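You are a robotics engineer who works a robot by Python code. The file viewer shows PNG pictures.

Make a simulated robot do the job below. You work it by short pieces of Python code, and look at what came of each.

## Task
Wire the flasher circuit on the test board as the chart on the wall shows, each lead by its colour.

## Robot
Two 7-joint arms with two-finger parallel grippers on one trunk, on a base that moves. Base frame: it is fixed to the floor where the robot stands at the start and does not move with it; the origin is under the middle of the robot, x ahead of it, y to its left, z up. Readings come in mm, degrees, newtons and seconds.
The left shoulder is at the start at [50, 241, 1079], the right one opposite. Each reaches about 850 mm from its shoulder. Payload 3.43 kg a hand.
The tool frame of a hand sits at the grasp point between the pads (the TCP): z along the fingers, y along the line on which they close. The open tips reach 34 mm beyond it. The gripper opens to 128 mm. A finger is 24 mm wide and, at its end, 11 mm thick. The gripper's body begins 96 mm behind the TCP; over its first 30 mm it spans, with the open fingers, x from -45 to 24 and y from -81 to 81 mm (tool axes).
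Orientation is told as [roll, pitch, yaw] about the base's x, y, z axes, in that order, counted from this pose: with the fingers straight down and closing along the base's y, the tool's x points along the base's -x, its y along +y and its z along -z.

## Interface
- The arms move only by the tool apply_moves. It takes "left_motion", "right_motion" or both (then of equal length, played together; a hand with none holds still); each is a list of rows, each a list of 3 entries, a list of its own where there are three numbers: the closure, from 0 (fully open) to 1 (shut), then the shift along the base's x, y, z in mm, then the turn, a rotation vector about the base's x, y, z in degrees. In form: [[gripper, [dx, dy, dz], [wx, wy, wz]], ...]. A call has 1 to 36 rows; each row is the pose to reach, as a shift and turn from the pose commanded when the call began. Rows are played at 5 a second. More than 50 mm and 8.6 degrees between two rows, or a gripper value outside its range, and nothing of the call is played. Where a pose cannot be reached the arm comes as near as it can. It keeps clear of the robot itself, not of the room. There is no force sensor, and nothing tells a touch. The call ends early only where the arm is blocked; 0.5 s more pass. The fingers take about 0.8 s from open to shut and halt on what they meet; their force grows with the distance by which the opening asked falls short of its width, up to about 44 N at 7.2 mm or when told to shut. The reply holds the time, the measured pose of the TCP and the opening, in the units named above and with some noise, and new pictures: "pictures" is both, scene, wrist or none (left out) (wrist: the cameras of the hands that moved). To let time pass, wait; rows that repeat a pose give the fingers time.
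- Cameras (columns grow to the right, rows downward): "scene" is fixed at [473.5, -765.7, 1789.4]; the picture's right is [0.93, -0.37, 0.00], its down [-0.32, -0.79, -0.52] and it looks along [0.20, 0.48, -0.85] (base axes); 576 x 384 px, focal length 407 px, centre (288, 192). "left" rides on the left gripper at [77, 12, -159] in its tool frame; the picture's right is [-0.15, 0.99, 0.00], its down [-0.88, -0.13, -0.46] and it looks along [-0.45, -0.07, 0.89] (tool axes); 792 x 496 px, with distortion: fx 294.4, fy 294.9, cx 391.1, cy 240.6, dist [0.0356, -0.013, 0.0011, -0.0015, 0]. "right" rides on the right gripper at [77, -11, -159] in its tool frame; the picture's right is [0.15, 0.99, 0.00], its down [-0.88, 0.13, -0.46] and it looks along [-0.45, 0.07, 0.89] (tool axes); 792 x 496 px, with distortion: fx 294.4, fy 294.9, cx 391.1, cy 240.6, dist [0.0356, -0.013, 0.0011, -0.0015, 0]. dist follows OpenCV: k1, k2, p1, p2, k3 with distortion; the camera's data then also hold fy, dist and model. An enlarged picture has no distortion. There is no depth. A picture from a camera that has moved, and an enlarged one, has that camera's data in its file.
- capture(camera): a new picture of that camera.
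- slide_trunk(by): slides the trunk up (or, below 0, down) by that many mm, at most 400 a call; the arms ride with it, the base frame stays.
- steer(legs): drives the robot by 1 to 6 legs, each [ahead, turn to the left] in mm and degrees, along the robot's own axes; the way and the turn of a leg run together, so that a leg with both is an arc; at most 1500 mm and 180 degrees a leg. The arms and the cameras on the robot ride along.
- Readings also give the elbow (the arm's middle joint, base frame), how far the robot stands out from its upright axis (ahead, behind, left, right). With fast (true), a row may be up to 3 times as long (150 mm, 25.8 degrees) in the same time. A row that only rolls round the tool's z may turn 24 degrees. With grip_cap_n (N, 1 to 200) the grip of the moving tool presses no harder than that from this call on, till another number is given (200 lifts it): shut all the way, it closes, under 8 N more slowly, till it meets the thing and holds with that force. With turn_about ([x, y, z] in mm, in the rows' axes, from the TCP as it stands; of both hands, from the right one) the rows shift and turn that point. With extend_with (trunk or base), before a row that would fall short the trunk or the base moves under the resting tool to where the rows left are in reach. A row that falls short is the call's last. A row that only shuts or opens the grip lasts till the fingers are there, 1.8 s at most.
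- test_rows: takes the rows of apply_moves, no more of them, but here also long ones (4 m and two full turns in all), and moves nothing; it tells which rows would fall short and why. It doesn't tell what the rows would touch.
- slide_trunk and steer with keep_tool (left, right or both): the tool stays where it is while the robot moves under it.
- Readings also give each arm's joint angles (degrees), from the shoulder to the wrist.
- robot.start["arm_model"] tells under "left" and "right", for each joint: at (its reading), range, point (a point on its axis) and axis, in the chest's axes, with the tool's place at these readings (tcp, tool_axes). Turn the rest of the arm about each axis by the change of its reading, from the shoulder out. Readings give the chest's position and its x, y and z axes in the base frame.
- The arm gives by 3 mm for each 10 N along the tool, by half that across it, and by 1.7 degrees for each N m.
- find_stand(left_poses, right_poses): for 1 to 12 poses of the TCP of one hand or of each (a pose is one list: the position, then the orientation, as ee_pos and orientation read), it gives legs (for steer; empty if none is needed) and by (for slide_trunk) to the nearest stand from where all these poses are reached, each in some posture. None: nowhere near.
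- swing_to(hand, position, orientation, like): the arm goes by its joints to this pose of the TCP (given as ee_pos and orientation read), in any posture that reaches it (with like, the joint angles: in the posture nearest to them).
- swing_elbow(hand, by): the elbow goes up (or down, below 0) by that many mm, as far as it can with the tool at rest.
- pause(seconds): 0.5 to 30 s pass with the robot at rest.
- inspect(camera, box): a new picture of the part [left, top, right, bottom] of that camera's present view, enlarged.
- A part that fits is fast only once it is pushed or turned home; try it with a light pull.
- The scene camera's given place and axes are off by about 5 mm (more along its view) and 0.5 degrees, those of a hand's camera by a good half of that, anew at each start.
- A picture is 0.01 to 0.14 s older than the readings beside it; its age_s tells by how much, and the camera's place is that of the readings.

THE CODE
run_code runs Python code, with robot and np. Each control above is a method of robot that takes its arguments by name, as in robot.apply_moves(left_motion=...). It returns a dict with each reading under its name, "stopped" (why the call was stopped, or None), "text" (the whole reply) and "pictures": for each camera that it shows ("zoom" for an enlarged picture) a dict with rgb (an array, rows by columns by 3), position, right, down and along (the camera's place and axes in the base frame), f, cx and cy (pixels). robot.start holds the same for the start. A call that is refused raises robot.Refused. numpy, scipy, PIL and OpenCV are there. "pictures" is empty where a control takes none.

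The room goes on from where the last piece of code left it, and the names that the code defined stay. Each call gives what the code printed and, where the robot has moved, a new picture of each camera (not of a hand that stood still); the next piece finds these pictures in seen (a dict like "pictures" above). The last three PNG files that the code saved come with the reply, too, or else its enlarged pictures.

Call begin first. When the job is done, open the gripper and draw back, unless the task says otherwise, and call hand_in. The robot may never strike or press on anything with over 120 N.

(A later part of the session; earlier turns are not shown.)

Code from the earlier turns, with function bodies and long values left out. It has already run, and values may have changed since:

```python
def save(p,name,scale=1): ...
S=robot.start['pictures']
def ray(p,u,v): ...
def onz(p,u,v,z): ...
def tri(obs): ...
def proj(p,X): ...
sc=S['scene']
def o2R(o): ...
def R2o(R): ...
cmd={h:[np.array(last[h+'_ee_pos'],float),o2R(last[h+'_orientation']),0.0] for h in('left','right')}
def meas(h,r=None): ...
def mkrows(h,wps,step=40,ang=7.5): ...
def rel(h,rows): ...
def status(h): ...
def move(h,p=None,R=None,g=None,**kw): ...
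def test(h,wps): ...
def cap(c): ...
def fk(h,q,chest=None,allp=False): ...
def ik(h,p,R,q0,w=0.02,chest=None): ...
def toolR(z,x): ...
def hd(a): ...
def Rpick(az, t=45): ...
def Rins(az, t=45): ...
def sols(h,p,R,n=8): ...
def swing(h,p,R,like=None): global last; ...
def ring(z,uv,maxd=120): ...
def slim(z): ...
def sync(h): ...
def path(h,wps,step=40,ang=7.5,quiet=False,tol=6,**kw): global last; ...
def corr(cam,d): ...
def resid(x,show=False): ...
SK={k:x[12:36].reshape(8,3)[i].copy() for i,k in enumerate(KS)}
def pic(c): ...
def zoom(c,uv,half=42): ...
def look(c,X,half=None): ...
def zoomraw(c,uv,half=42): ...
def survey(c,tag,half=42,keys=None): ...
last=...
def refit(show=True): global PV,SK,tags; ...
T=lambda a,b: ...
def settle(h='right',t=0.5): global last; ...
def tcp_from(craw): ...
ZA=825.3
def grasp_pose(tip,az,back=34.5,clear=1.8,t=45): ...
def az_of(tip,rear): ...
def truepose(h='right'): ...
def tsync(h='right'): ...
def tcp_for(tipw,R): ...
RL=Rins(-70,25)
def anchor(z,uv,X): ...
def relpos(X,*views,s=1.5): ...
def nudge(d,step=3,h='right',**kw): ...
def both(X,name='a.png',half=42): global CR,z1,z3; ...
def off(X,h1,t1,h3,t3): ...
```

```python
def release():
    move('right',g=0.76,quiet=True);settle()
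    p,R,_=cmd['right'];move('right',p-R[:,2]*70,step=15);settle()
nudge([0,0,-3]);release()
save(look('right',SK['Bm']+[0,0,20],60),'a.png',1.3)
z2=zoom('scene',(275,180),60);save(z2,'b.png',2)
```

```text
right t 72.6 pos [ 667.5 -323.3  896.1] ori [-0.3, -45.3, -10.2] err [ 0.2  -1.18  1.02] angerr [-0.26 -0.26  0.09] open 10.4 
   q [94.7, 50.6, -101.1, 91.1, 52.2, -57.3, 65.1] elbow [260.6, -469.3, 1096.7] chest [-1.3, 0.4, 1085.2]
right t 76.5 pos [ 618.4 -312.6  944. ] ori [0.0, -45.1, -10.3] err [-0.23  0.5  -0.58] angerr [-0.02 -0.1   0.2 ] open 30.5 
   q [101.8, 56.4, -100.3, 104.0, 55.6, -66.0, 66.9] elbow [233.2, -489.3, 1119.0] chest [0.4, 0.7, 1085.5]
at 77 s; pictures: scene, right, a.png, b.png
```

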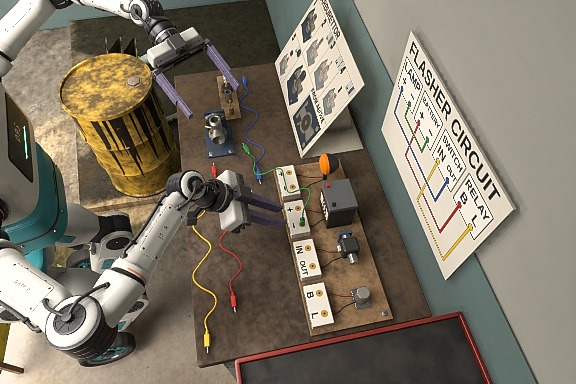

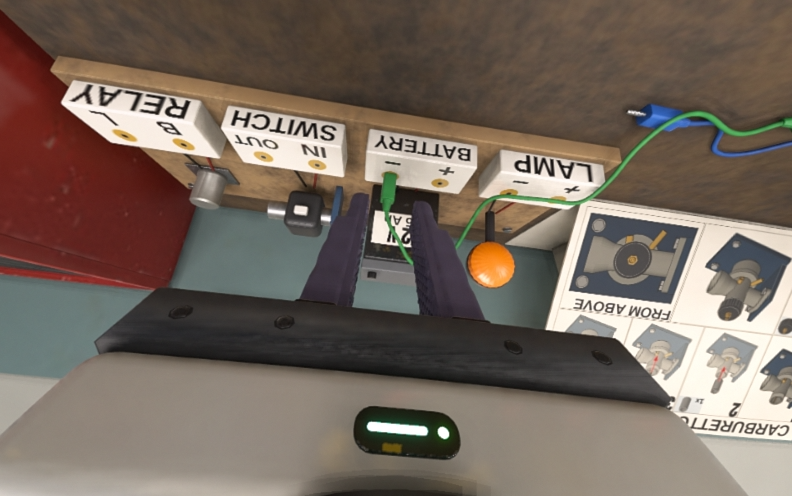

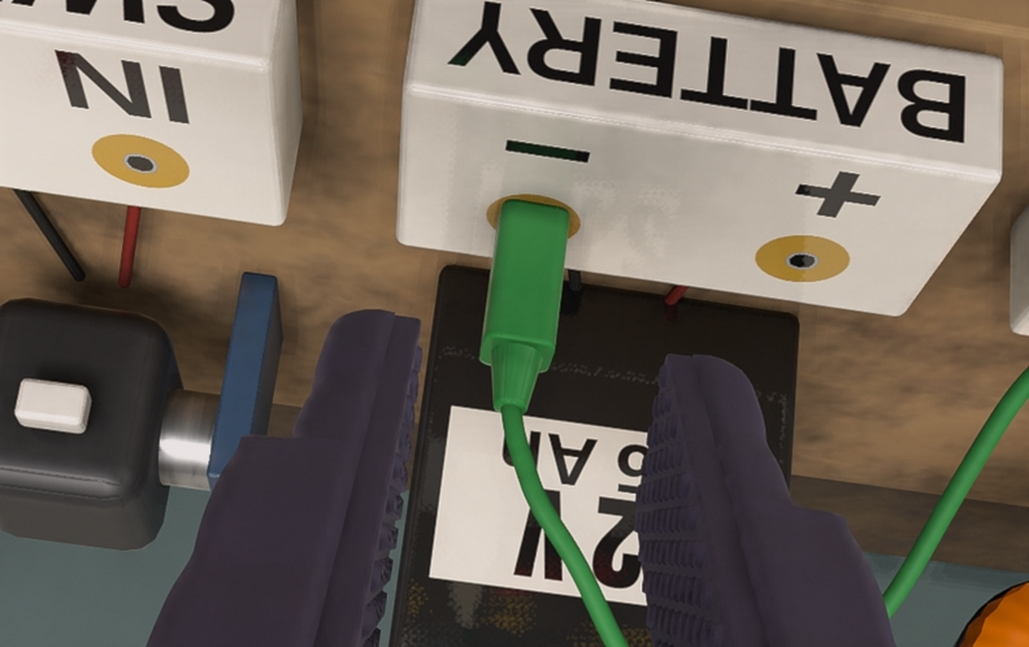

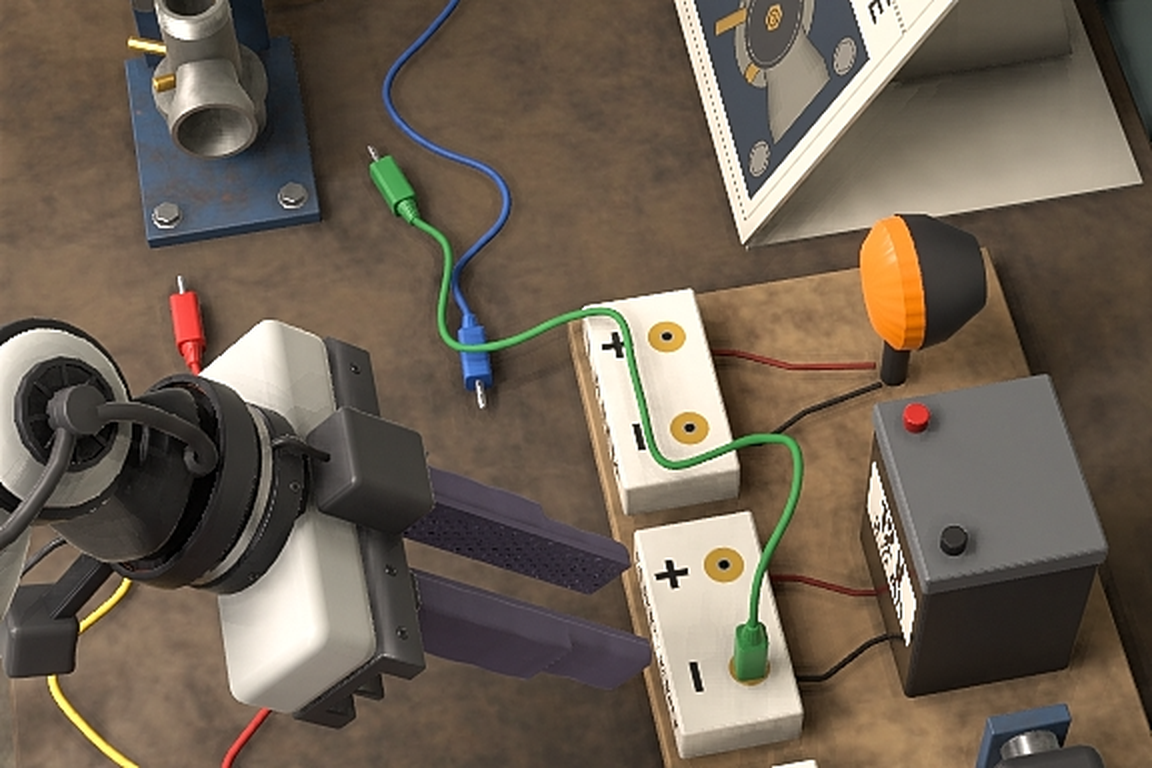

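```python
g=onz(z2,392/2,185/2,ZA);t_=onz(z2,370/2,148/2,ZA);r_=onz(z2,415/2,219/2,ZA);print(g,az_of(t_,r_),np.linalg.norm(t_-r_))
pLpark=np.array([440,200,1200.])
move('left',pLpark)
az=az_of(t_,r_)
gp,gR=grasp_pose(t_,az)
wp=[([580,-280,1020],Rins(-30,65),0.72),([590,-160,1030],Rpick(az+30,10),0.72),(gp+[0,0,100],gR,0.72)]
test('right',wp)
```

```text
[646.1  -16.66 825.3 ] 97.0596298604027 47.82431651633004
left t 78.8 pos [ 440.2  197.9 1197.9] ori [0.7, -65.1, -70.8] err [ 0.2 -2.1 -2.1] angerr [ 0.   -0.31 -0.17] open 127.8 
   q [123.8, 72.7, -89.8, 102.4, -35.8, 63.8, 145.3] elbow [140.8, 533.1, 1143.5] chest [0.5, 0.6, 1085.5]
right hand would fall short: row 3 (row 3: the arm is stretched; short by 77.0 mm and 24.0 degrees; no clear posture reaches the last pose from here; it does with the base 100.0 mm ahead and 0.0 to the left; it does with the tool turned by [1.0, -11.0, -11.0] degrees about the base axes; with extend_with the robot looks for a place from which the rows are in reach)
at 79 s; pictures: scene, left
```

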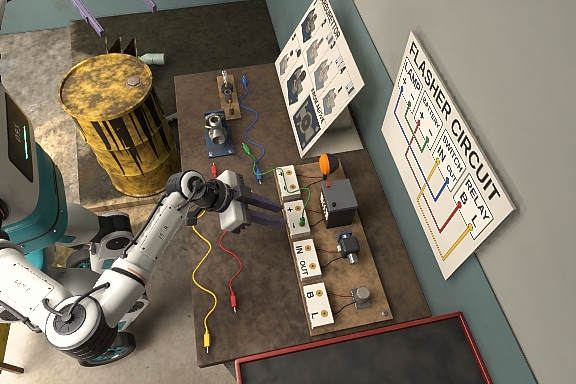

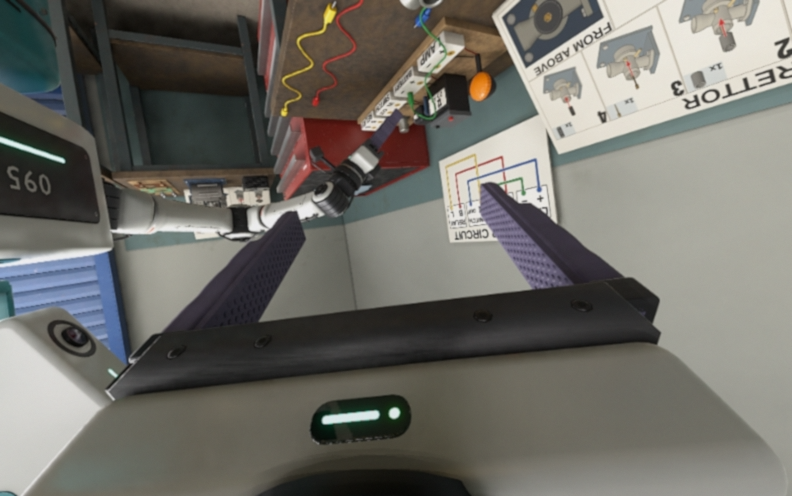

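```python
L=S['left'];Rr=S['right']
for n,p,uv,z in [('wheelR front',L,(345,82),100),('wheelL front',L,(442,66),100),('wheelL outer',L,(470,40),100),('barrel base',L,(528,75),0),('barrel base2',L,(545,30),0),('barrel base3',L,(545,115),0),('legL',L,(485,162),0),('legR',L,(283,156),0),('legR',Rr,(350,122),0),('legL',Rr,(545,192),0)]:
    print(n,onz(p,*uv,z))
print(tri([(L,283,156),(Rr,350,122)]),tri([(L,485,162),(Rr,545,192)]),tri([(L,715,108),(sc,134,82)]))
print(tri([(L,345,80),(Rr,497,70)]),tri([(L,442,65),(Rr,602,88)]))
print(last['stands out'])
```

```text
wheelR front [ 182.64 -177.85  100.  ]
wheelL front [184.44 166.28 100.  ]
wheelL outer [124.38 263.92 100.  ]
barrel base [259.86 503.04   0.  ]
barrel base2 [127.06 553.19   0.  ]
barrel base3 [412.52 579.95   0.  ]
legL [564.27 342.47   0.  ]
legR [ 412.39 -514.34    0.  ]
legR [ 405.01 -527.7     0.  ]
legL [564.62 329.95  -0.  ]
(array([ 414.66, -532.6 ,  -46.85]), array([4.46, 4.46])) (array([574.88, 354.1 , -41.66]), array([0.26, 0.26])) (array([361.72, 643.15, 603.67]), array([7.28, 7.28]))
(array([ 190.62, -136.54,  403.98]), array([1.46, 1.46])) (array([194.93, 114.72, 432.34]), array([1.07, 1.07]))
[655.0, 280.0, 591.0, 555.0]
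at 79 s; pictures: none, as the robot has not moved
```

```python
move('right',[500,-290,1030],Rins(-20,65),0.72)
last=robot.steer(legs=[[80,0]]);print(last['text'])
sync('left');sync('right');print(tsync())
test('right',[([590,-160,1030],Rpick(az+30,10),0.72),(gp+[0,0,100],gR,0.72),(gp,gR,0.72)])
```

```text
right t 80.0 pos [ 502.  -291.2 1027.6] ori [0.0, -25.2, -19.7] err [ 2.  -1.2 -2.4] angerr [-0.07 -0.19  0.3 ] open 36.5 
   q [115.9, 55.0, -92.1, 107.9, 85.8, -95.8, 70.6] elbow [225.2, -484.3, 1164.7] chest [0.1, 0.1, 1081.7]
time_s: 81.3
left_ee_pos: [522.3, 198.6, 1197.1]
left_orientation: [0.5, -65.0, -70.6]
left_opening: 127.8
left_joint angles: [124.0, 72.3, -89.7, 101.7, -35.7, 64.3, 145.5]
left_elbow: [223.9, 529.0, 1143.7]
right_ee_pos: [581.7, -290.9, 1027.9]
right_orientation: [-0.2, -25.2, -19.5]
right_opening: 36.5
right_joint angles: [115.9, 54.8, -92.1, 107.8, 85.9, -96.0, 70.5]
right_elbow: [305.9, -484.5, 1164.5]
trunk travel left (down, up): [-253.0, 148.0]
robot x, y, heading: [79.3, 0.5, -0.2]
stands out: [535.0, 280.0, 591.0, 546.0]
chest position: [80.0, -0.7, 1080.5]
chest axes: [[1.0, 0.0, -0.0005], [0.0, 1.0, 0.0], [0.0005, 0.0, 1.0]]
[ 0.35  1.5  -0.15]
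every row is in reach
at 82 s; pictures: scene, right, left
```

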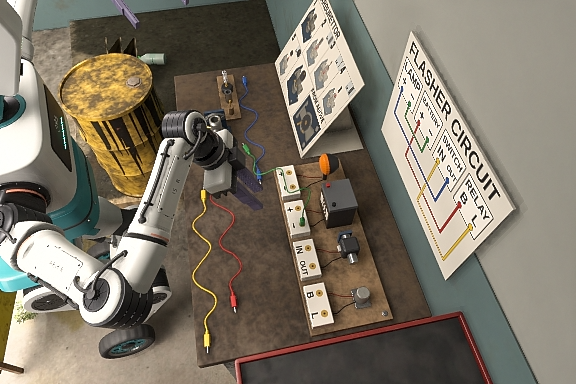

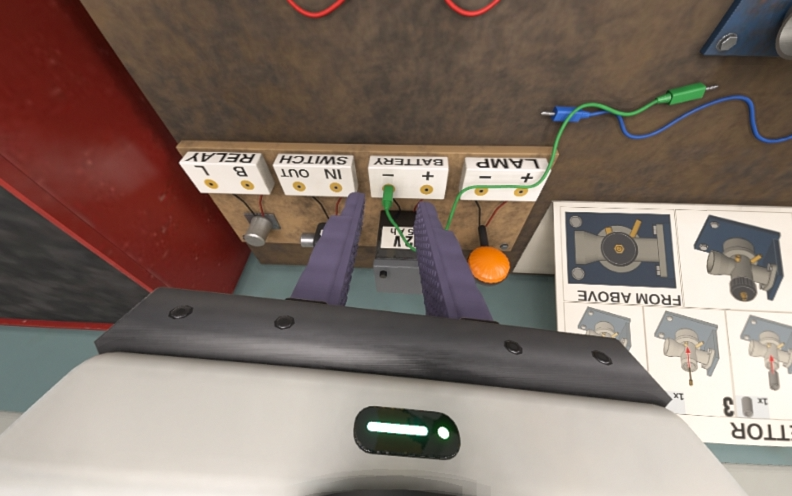

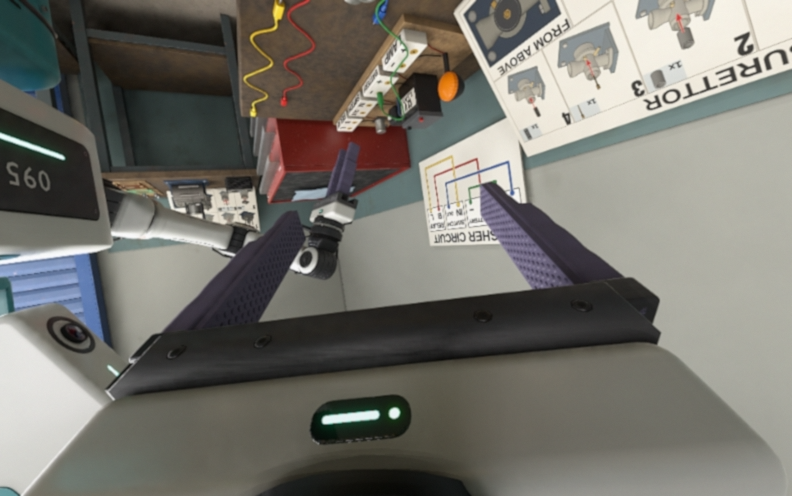

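```python
survey('right',10,keys=['IN','OUT','B','L','Bp'])
zs=look('right',g);save(zs,'a.png',1.5)
path('right',[([590,-160,1030],Rpick(az+30,10),0.72),(gp+[0,0,90],gR,0.72)]);settle()
z1=look('right',g);save(z1,'b.png',1.5)
z2=look('scene',g,24);save(z2,'c.png',2)
```

```text
10 [('Bp', array([-0.38,  0.95,  0.  ])), ('IN', array([-0.19,  1.21,  0.  ])), ('OUT', array([-0.13,  1.25,  0.  ])), ('B', array([0.03, 1.42, 0.  ])), ('L', array([0.13, 1.54, 0.  ]))]
right t 85.1 pos [651.5 -42.9 943.8] ori [-0.1, 45.1, -83.0] err [ 2.21 -1.19  0.47] angerr [0.09 0.08 0.01] open 36.5 
   q [88.7, 26.8, -81.2, 62.2, 125.4, -75.8, 115.2] elbow [416.1, -363.1, 1079.0] chest [81.0, 0.4, 1079.4]
at 86 s; pictures: scene, right, a.png, b.png, c.png
```

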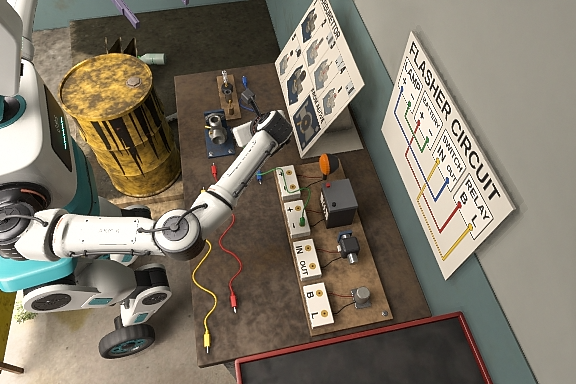

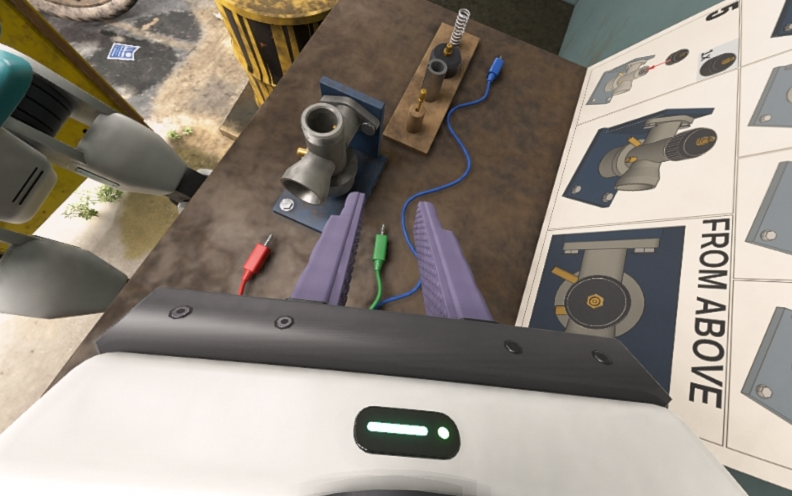

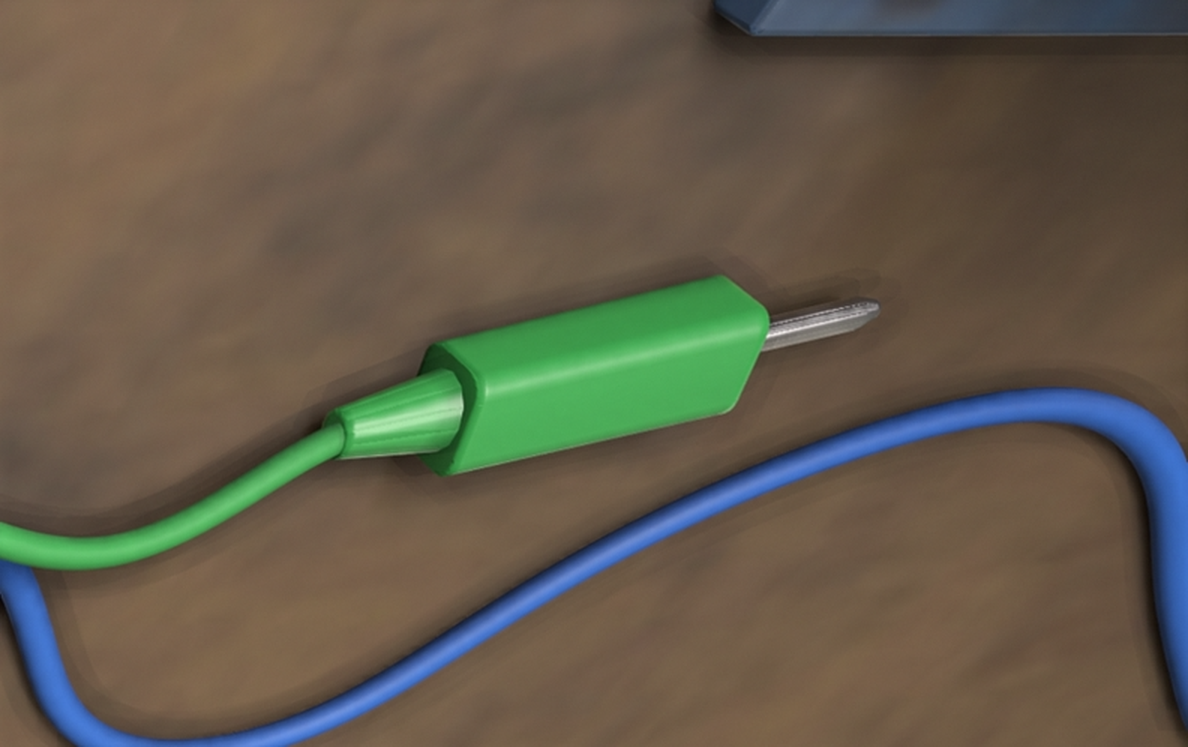

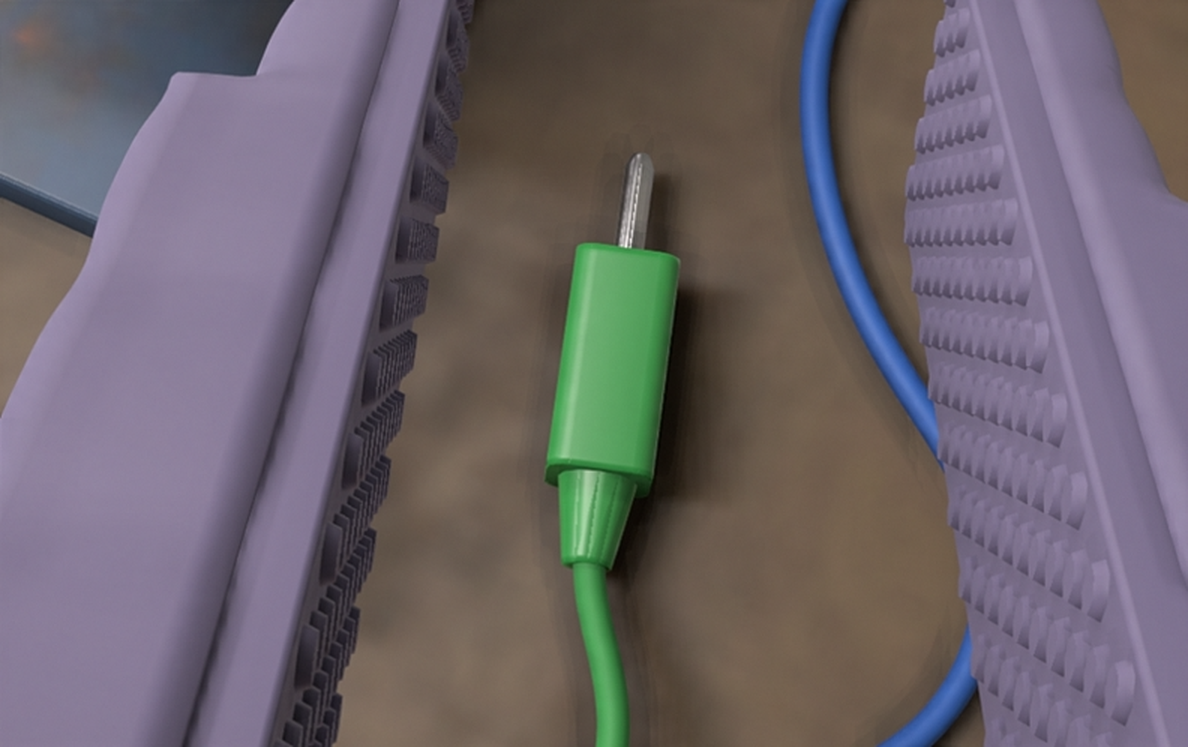

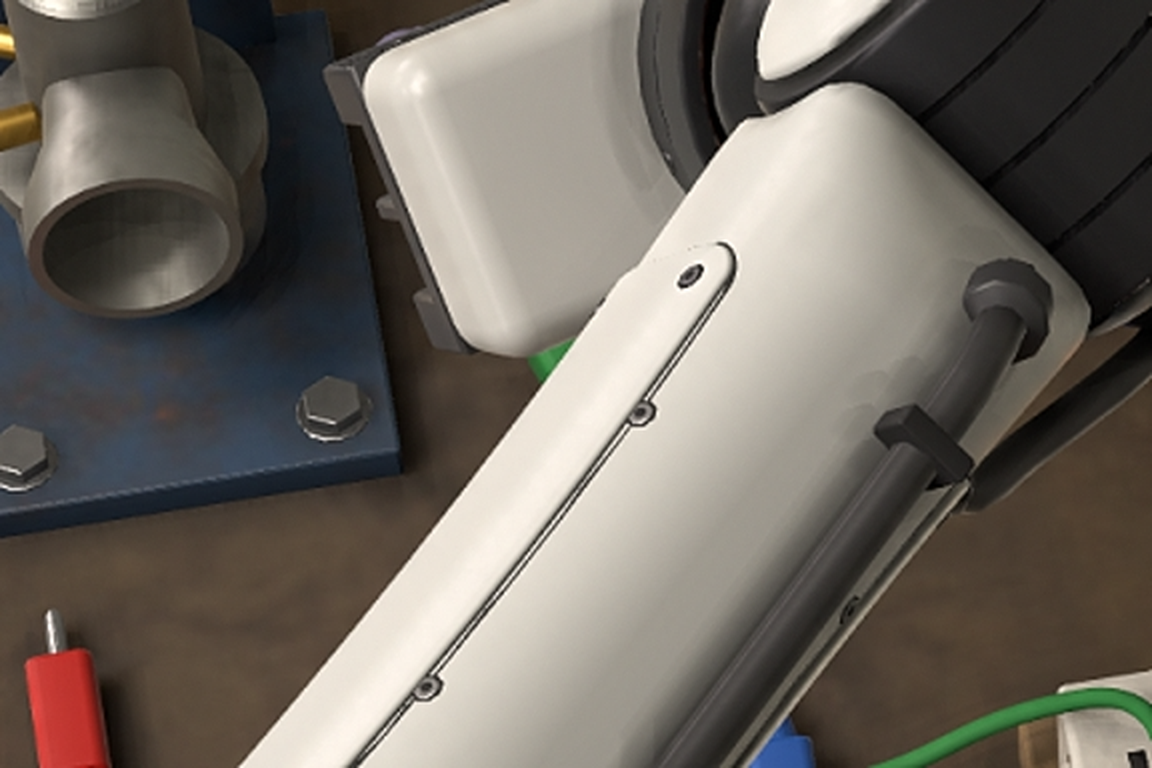

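```python
S15=lambda z,u,v:(z,(u+.5)/1.5-.5,(v+.5)/1.5-.5)
print(tri([S15(zs,877,307),S15(z1,641,154)]),tri([S15(zs,338,435),S15(z1,589,561)]))
def plug_from(z,t,r):
    a=onz(*S15(z,*t),ZA);b=onz(*S15(z,*r),ZA);print('tip',a,'len',np.linalg.norm(a-b),'az',az_of(a,b));return a,az_of(a,b)
tipw,az=plug_from(z1,(641,154),(589,561))
gp,gR=grasp_pose(tipw,az)
move('right',gp+[0,0,18],gR,0.78,step=20);settle()
z1=look('right',tipw-hd(az)*24);save(z1,'a.png',1.5);print(truepose()[0]-cmd['right'][0])
```

```text
(array([644.99,  12.46, 821.81]), array([0.12, 0.12])) (array([650.76, -37.07, 822.03]), array([0.21, 0.21]))
tip [644.96  11.22 825.3 ] len 49.15421202848288 az 96.59801436591488
right t 86.8 pos [650.9 -38.2 871.9] ori [-0.1, 45.1, -83.4] err [0.69 0.36 0.57] angerr [0.09 0.08 0.07] open 28.2 
   q [81.8, 26.7, -83.3, 62.5, 123.8, -69.5, 110.7] elbow [413.1, -363.5, 1042.7] chest [80.0, -0.7, 1084.3]
[ 0.43 -0.71  1.21]
at 87 s; pictures: scene, right, a.png
```

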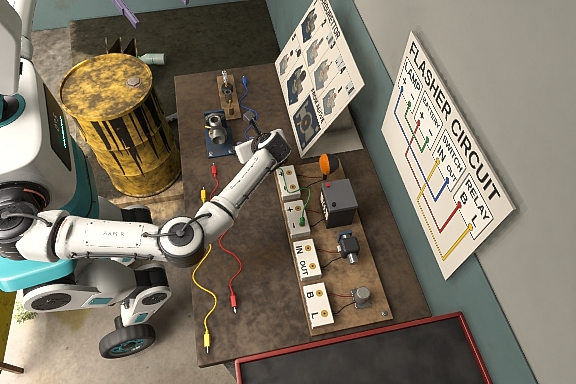

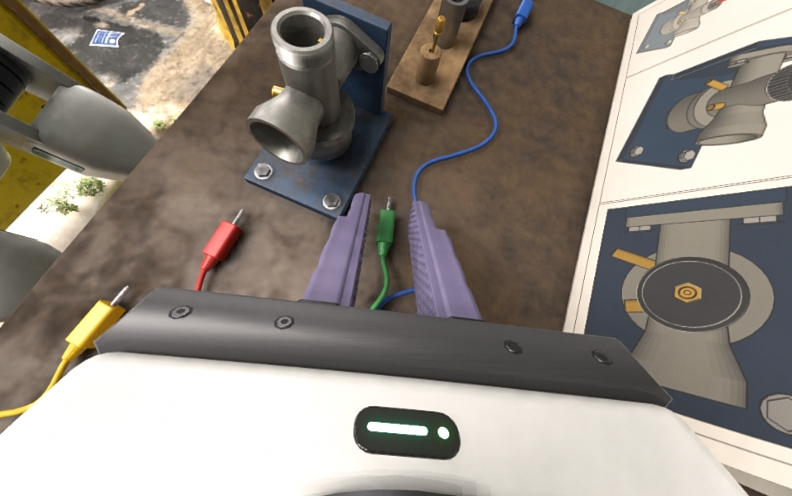

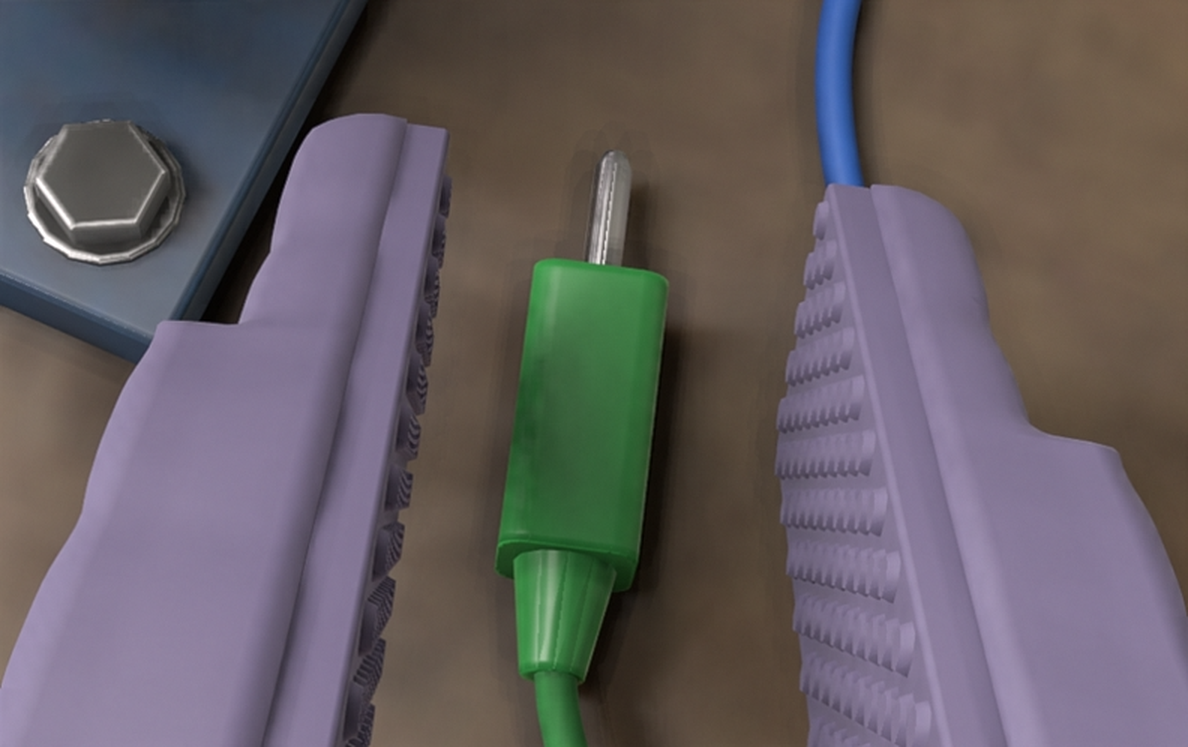

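```python
tipw,az=plug_from(z1,(616,151),(556,673))
p,R=truepose();dc=p-cmd['right'][0]
gp,gR=grasp_pose(tipw,az,clear=0.8)
move('right',gp-dc,gR,step=6);settle();print(truepose()[0]-gp)
def fingerzoom(name):
    global zf
    zf=zoom('right',(390,215));save(zf,name,1.5)
fingerzoom('a.png')
```

```text
tip [645.07   9.26 825.3 ] len 49.705098004668194 az 96.59811516097749
right t 88.3 pos [648.5 -39.4 852.7] ori [0.0, 45.2, -83.3] err [-1.4   0.41  1.58] angerr [0.2  0.02 0.1 ] open 28.2 
   q [79.7, 26.6, -83.3, 62.1, 123.1, -68.4, 109.1] elbow [412.7, -363.6, 1035.5] chest [79.8, -0.8, 1084.3]
[-0.93  1.5  -1.24]
at 89 s; pictures: scene, right, a.png
```

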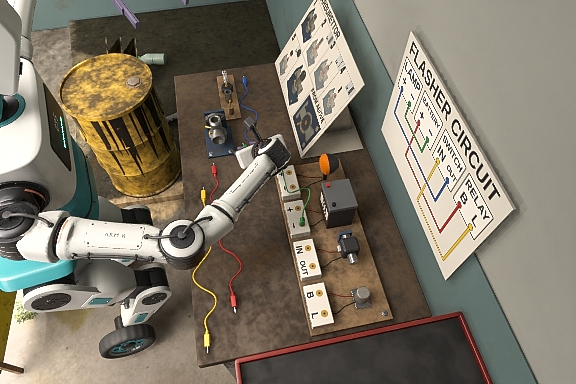

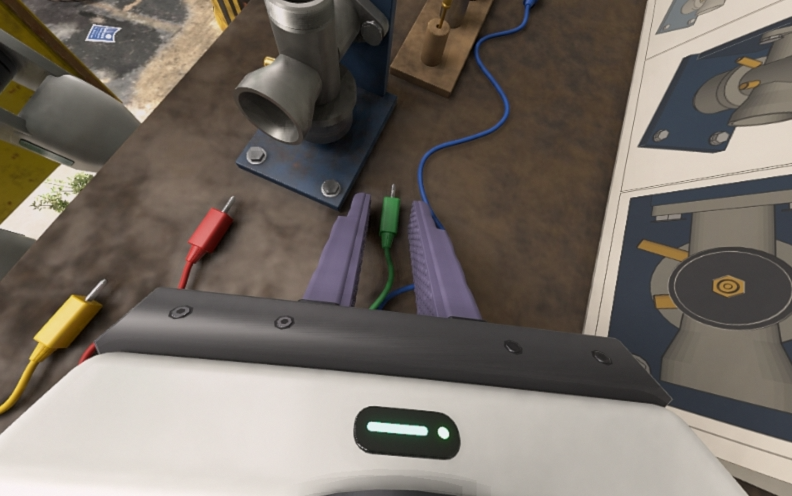

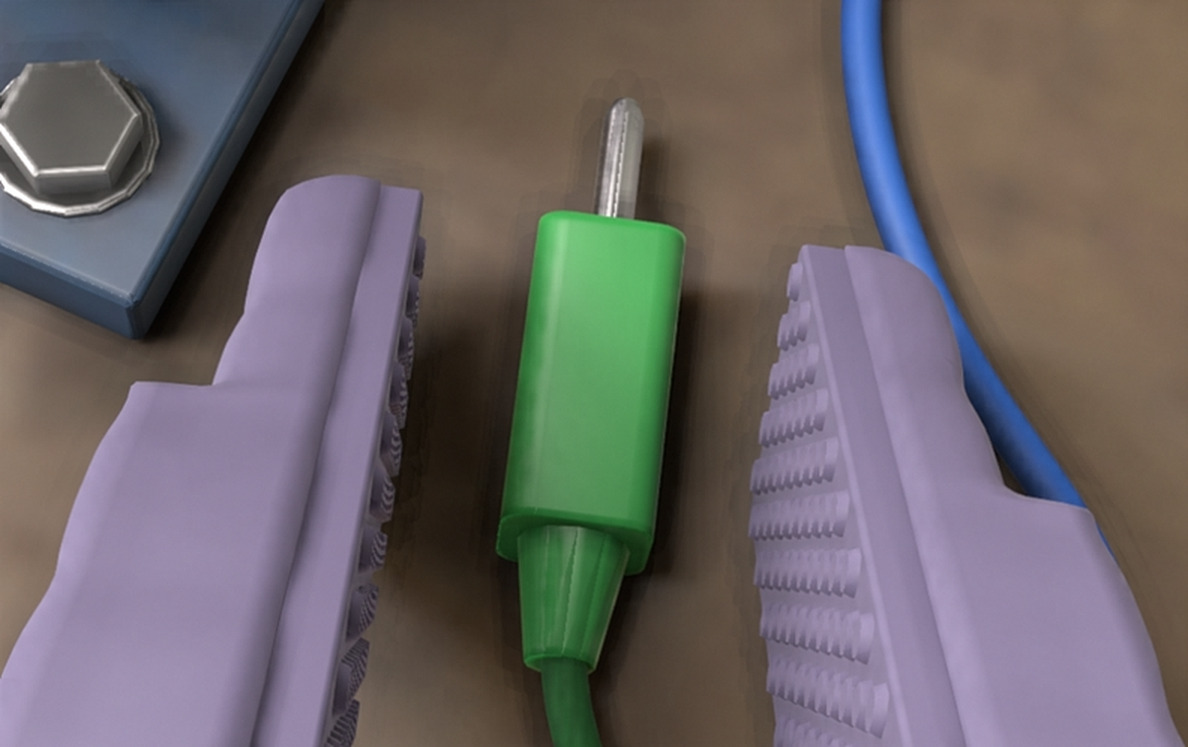

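```python
nudge(-hd(az)*1.0)
move('right',g=1.0);settle();fingerzoom('a.png');gp=cmd['right'][0].copy()
Ri=Rins(-10.5)
wp=[(gp+[0,-10,60],gR,1),([625,-120,965],Rins(-45,85),1),(tcp_for(SK['Lm']+[-60,10,60],Ri),Ri,1)]
test('right',wp)
path('right',wp[:2],step=25,ang=6)
save(zoom('scene',(275,180),60),'b.png',2)
```

```text
right t 89.2 pos [648.6 -39.6 852.7] ori [0.0, 45.3, -83.3] err [-1.42  1.2   1.58] angerr [0.3  0.03 0.1 ] open 28.0 
   q [79.7, 26.6, -83.2, 62.0, 123.1, -68.4, 109.0] elbow [412.7, -363.6, 1035.5] chest [79.8, -0.6, 1084.2]
right t 90.5 pos [650.8 -41.6 851.6] ori [0.2, 45.2, -83.4] err [ 0.78 -0.8   0.48] angerr [ 0.21 -0.12 -0.14] open 10.3 
   q [79.6, 26.9, -83.2, 62.2, 123.0, -68.3, 109.1] elbow [415.2, -365.2, 1036.6] chest [79.7, -0.7, 1084.3]
every row is in reach
right t 94.4 pos [ 623.4 -120.   967.4] ori [-0.3, -4.9, -45.1] err [-1.6  0.   2.4] angerr [-0.14  0.28 -0.13] open 10.3 
   q [108.0, 20.4, -96.2, 73.2, 101.3, -96.0, 97.2] elbow [414.6, -332.2, 1170.5] chest [80.0, -0.9, 1080.3]
at 94 s; pictures: scene, right, a.png, b.png
```

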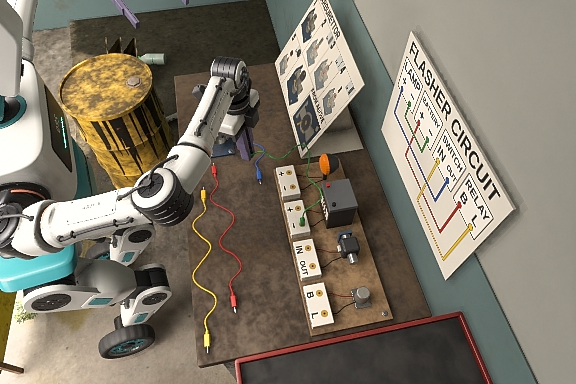

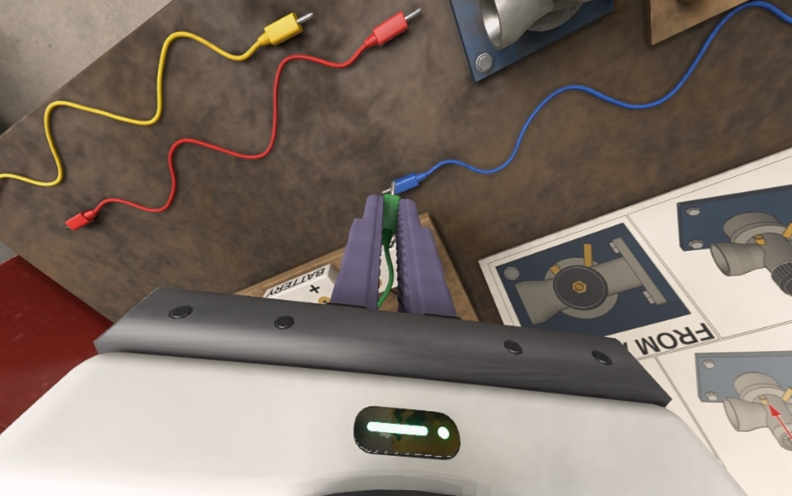

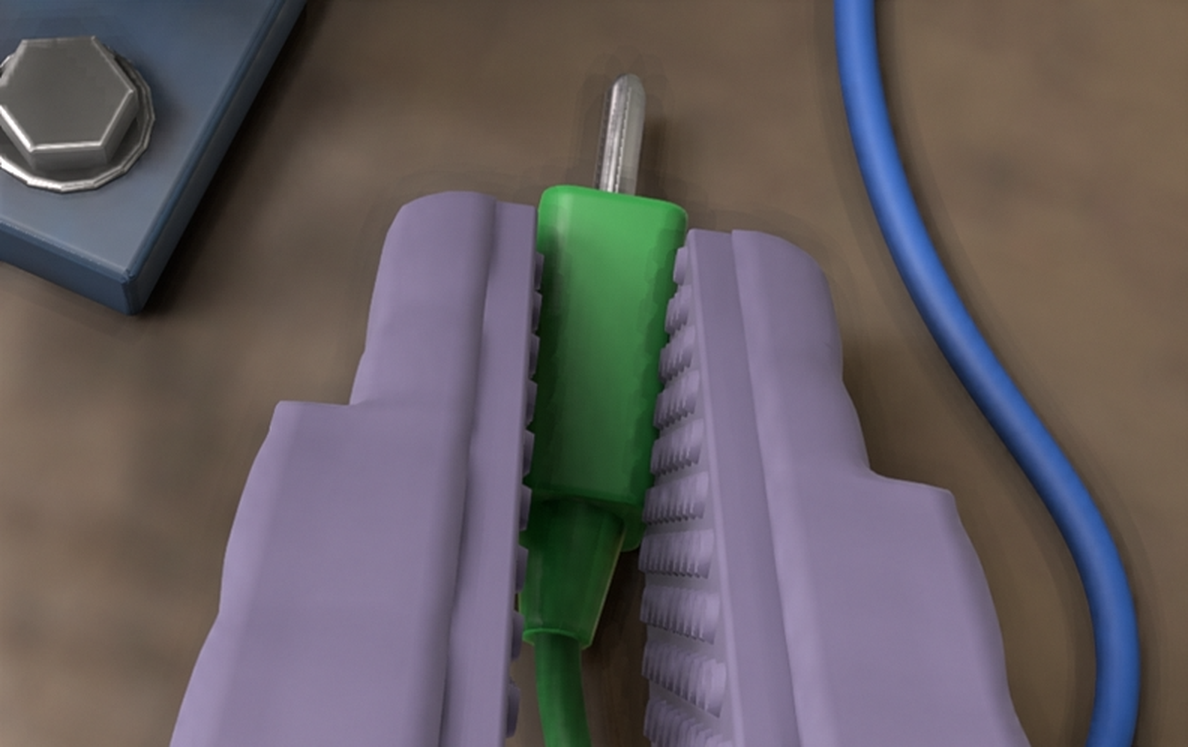

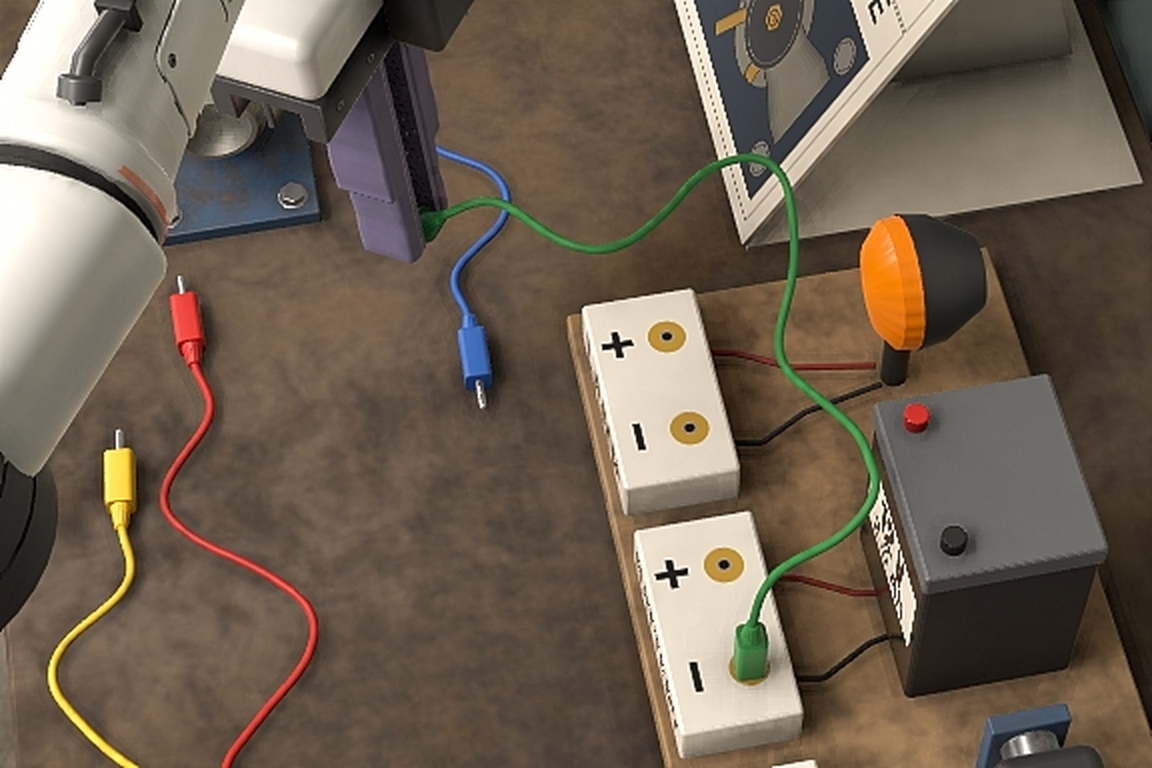

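```python
path('right',wp[2:],step=25,ang=6)
move('right',tcp_for(SK['Lm']+[0,0,12],Ri),step=15);settle()
pL2=np.array([590,70,1090.])
move('left',pL2,RL);settle('left')
both(SK['Lm'])
```

```text
right t 96.7 pos [ 628.  -200.1  970.9] ori [-0.3, -45.0, -10.3] err [-0.03 -1.6   1.54] angerr [-0.21  0.04 -0.01] open 10.3 
   q [115.2, 44.1, -107.9, 118.6, 60.2, -78.0, 89.5] elbow [348.9, -443.2, 1174.8] chest [80.8, -0.5, 1080.0]
right t 98.8 pos [ 687.3 -210.2  923.5] ori [-0.3, -44.9, -10.5] err [-0.73 -1.7   2.14] angerr [-0.19  0.14 -0.21] open 10.3 
   q [107.5, 40.7, -110.6, 106.2, 54.4, -69.4, 86.3] elbow [368.5, -429.5, 1148.3] chest [81.7, 0.2, 1082.1]
left t 100.8 pos [ 587.8   71.1 1090.8] ori [0.5, -65.0, -70.6] err [-2.2  1.1  0.8] angerr [ 0.07 -0.2  -0.15] open 127.8 
   q [111.0, 56.0, -96.6, 105.6, -45.0, 37.8, 145.7] elbow [307.3, 488.0, 1148.7] chest [81.6, 0.3, 1082.2]
at 101 s; pictures: scene, right, left, a.png
```

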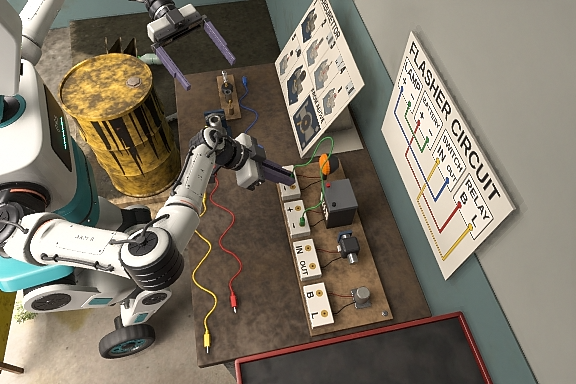

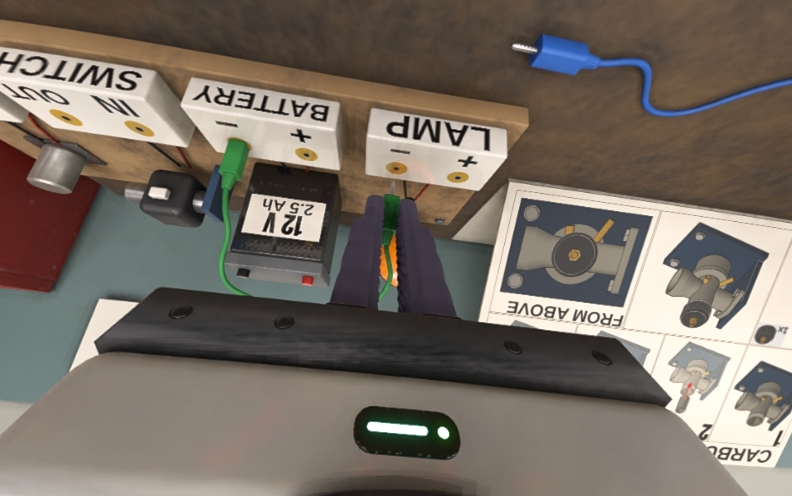

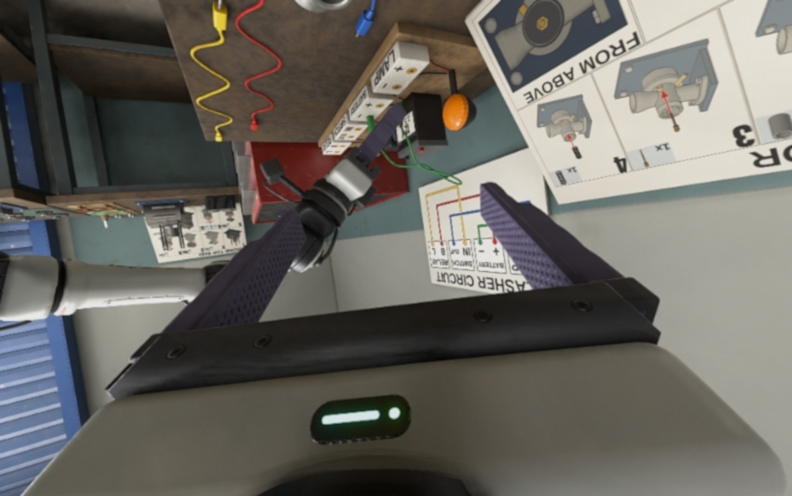

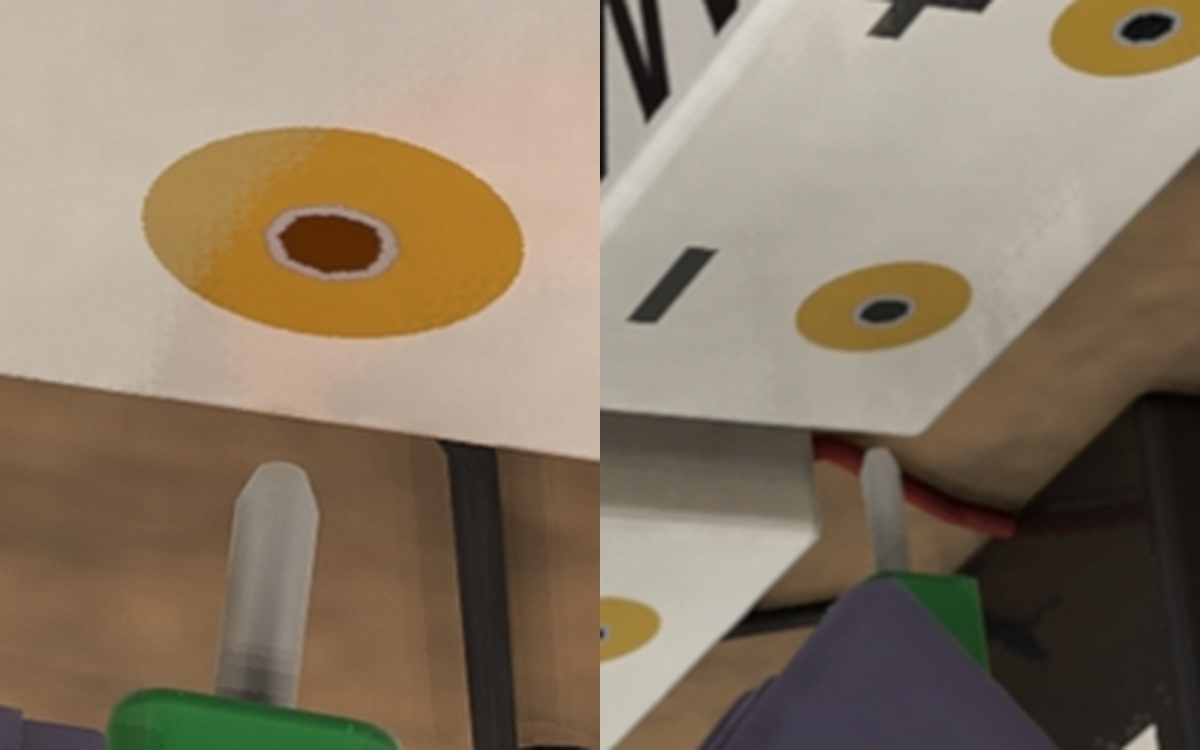

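```python
d,e=off(SK['Lm'],(331,243),(281,469),(884,311),(878,450));print(d,e)
nudge([-d[0],-d[1],3-d[2]]);both(SK['Lm'])
```

```text
[-2.1  -0.76 12.25] [0.01 0.01]
right t 102.3 pos [ 689.2 -207.7  913.8] ori [-0.4, -44.9, -10.5] err [-0.94  0.04  1.69] angerr [-0.26  0.15 -0.28] open 10.3 
   q [106.3, 40.2, -110.8, 105.7, 53.1, -68.9, 87.0] elbow [371.8, -428.2, 1144.4] chest [81.8, 0.2, 1082.1]
at 103 s; pictures: scene, right, a.png
```

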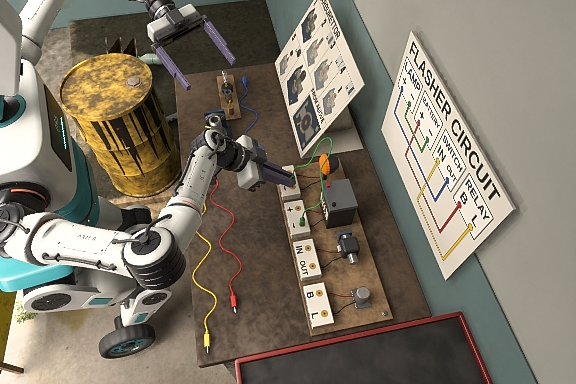

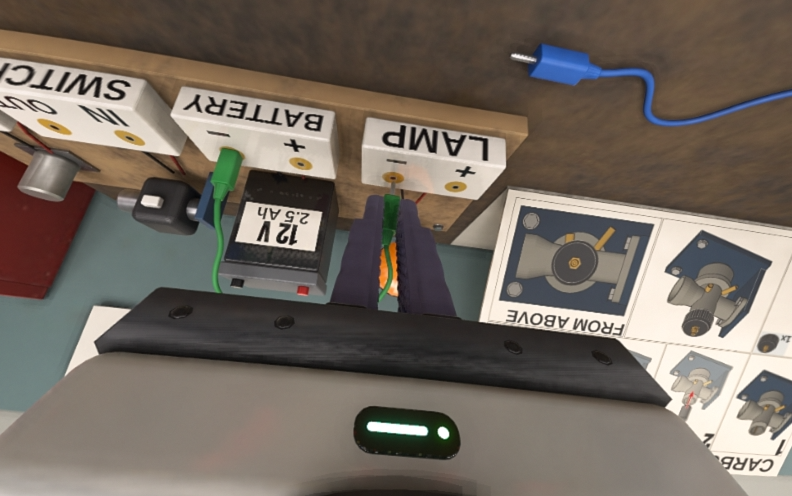

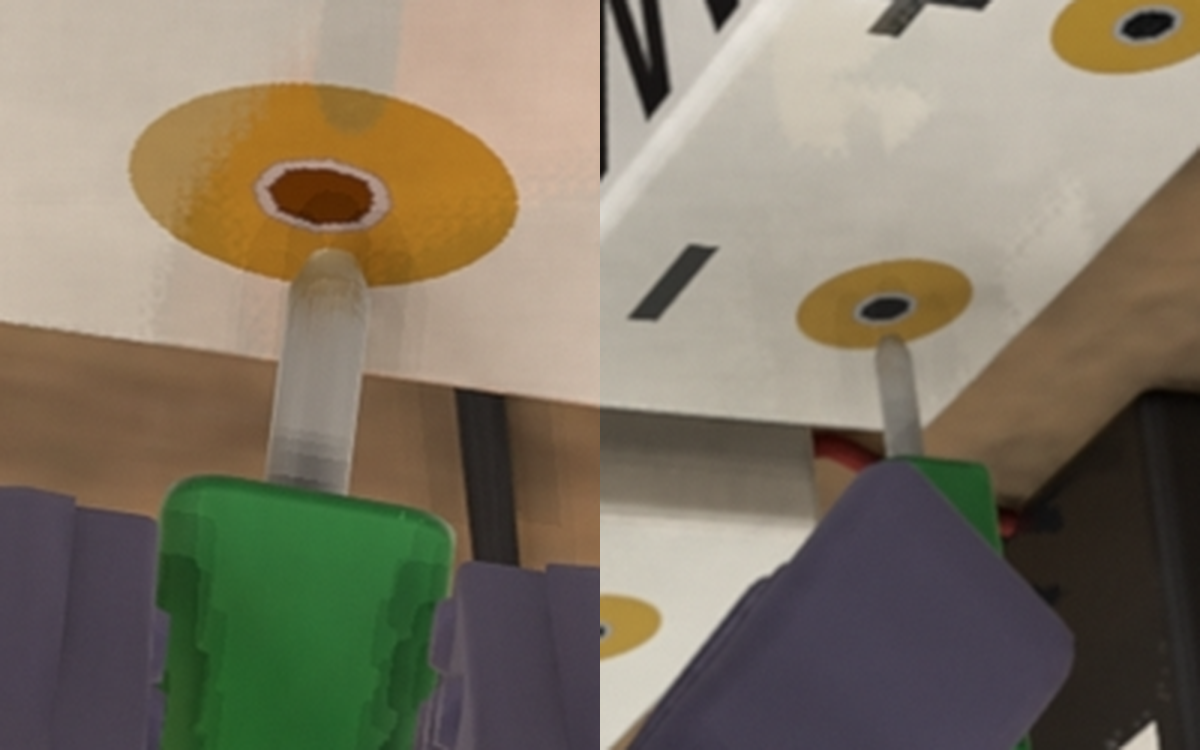

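```python
d,e=off(SK['Lm'],(321,195),(331,255),(885,308),(891,337));print(d,e)
def start_in(d,X):
    assert np.hypot(*d[:2])<1.3
    nudge([-d[0],-d[1],1.3-d[2]],quiet=True);z0=cmd['right'][0][2]-1.3
    nudge([0,0,-7],step=1.5);both(X);return z0
z0=start_in(d,SK['Lm'])
```

```text
[-0.1   0.72  2.94] [0.05 0.05]
right t 105.0 pos [ 689.8 -209.   906.2] ori [-0.1, -45.1, -10.5] err [-0.43 -0.54  2.73] angerr [-0.09 -0.09 -0.07] open 10.3 
   q [105.3, 40.3, -111.1, 105.7, 51.8, -68.5, 87.7] elbow [372.0, -426.3, 1142.3] chest [81.5, 0.3, 1082.2]
at 106 s; pictures: scene, right, a.png
```

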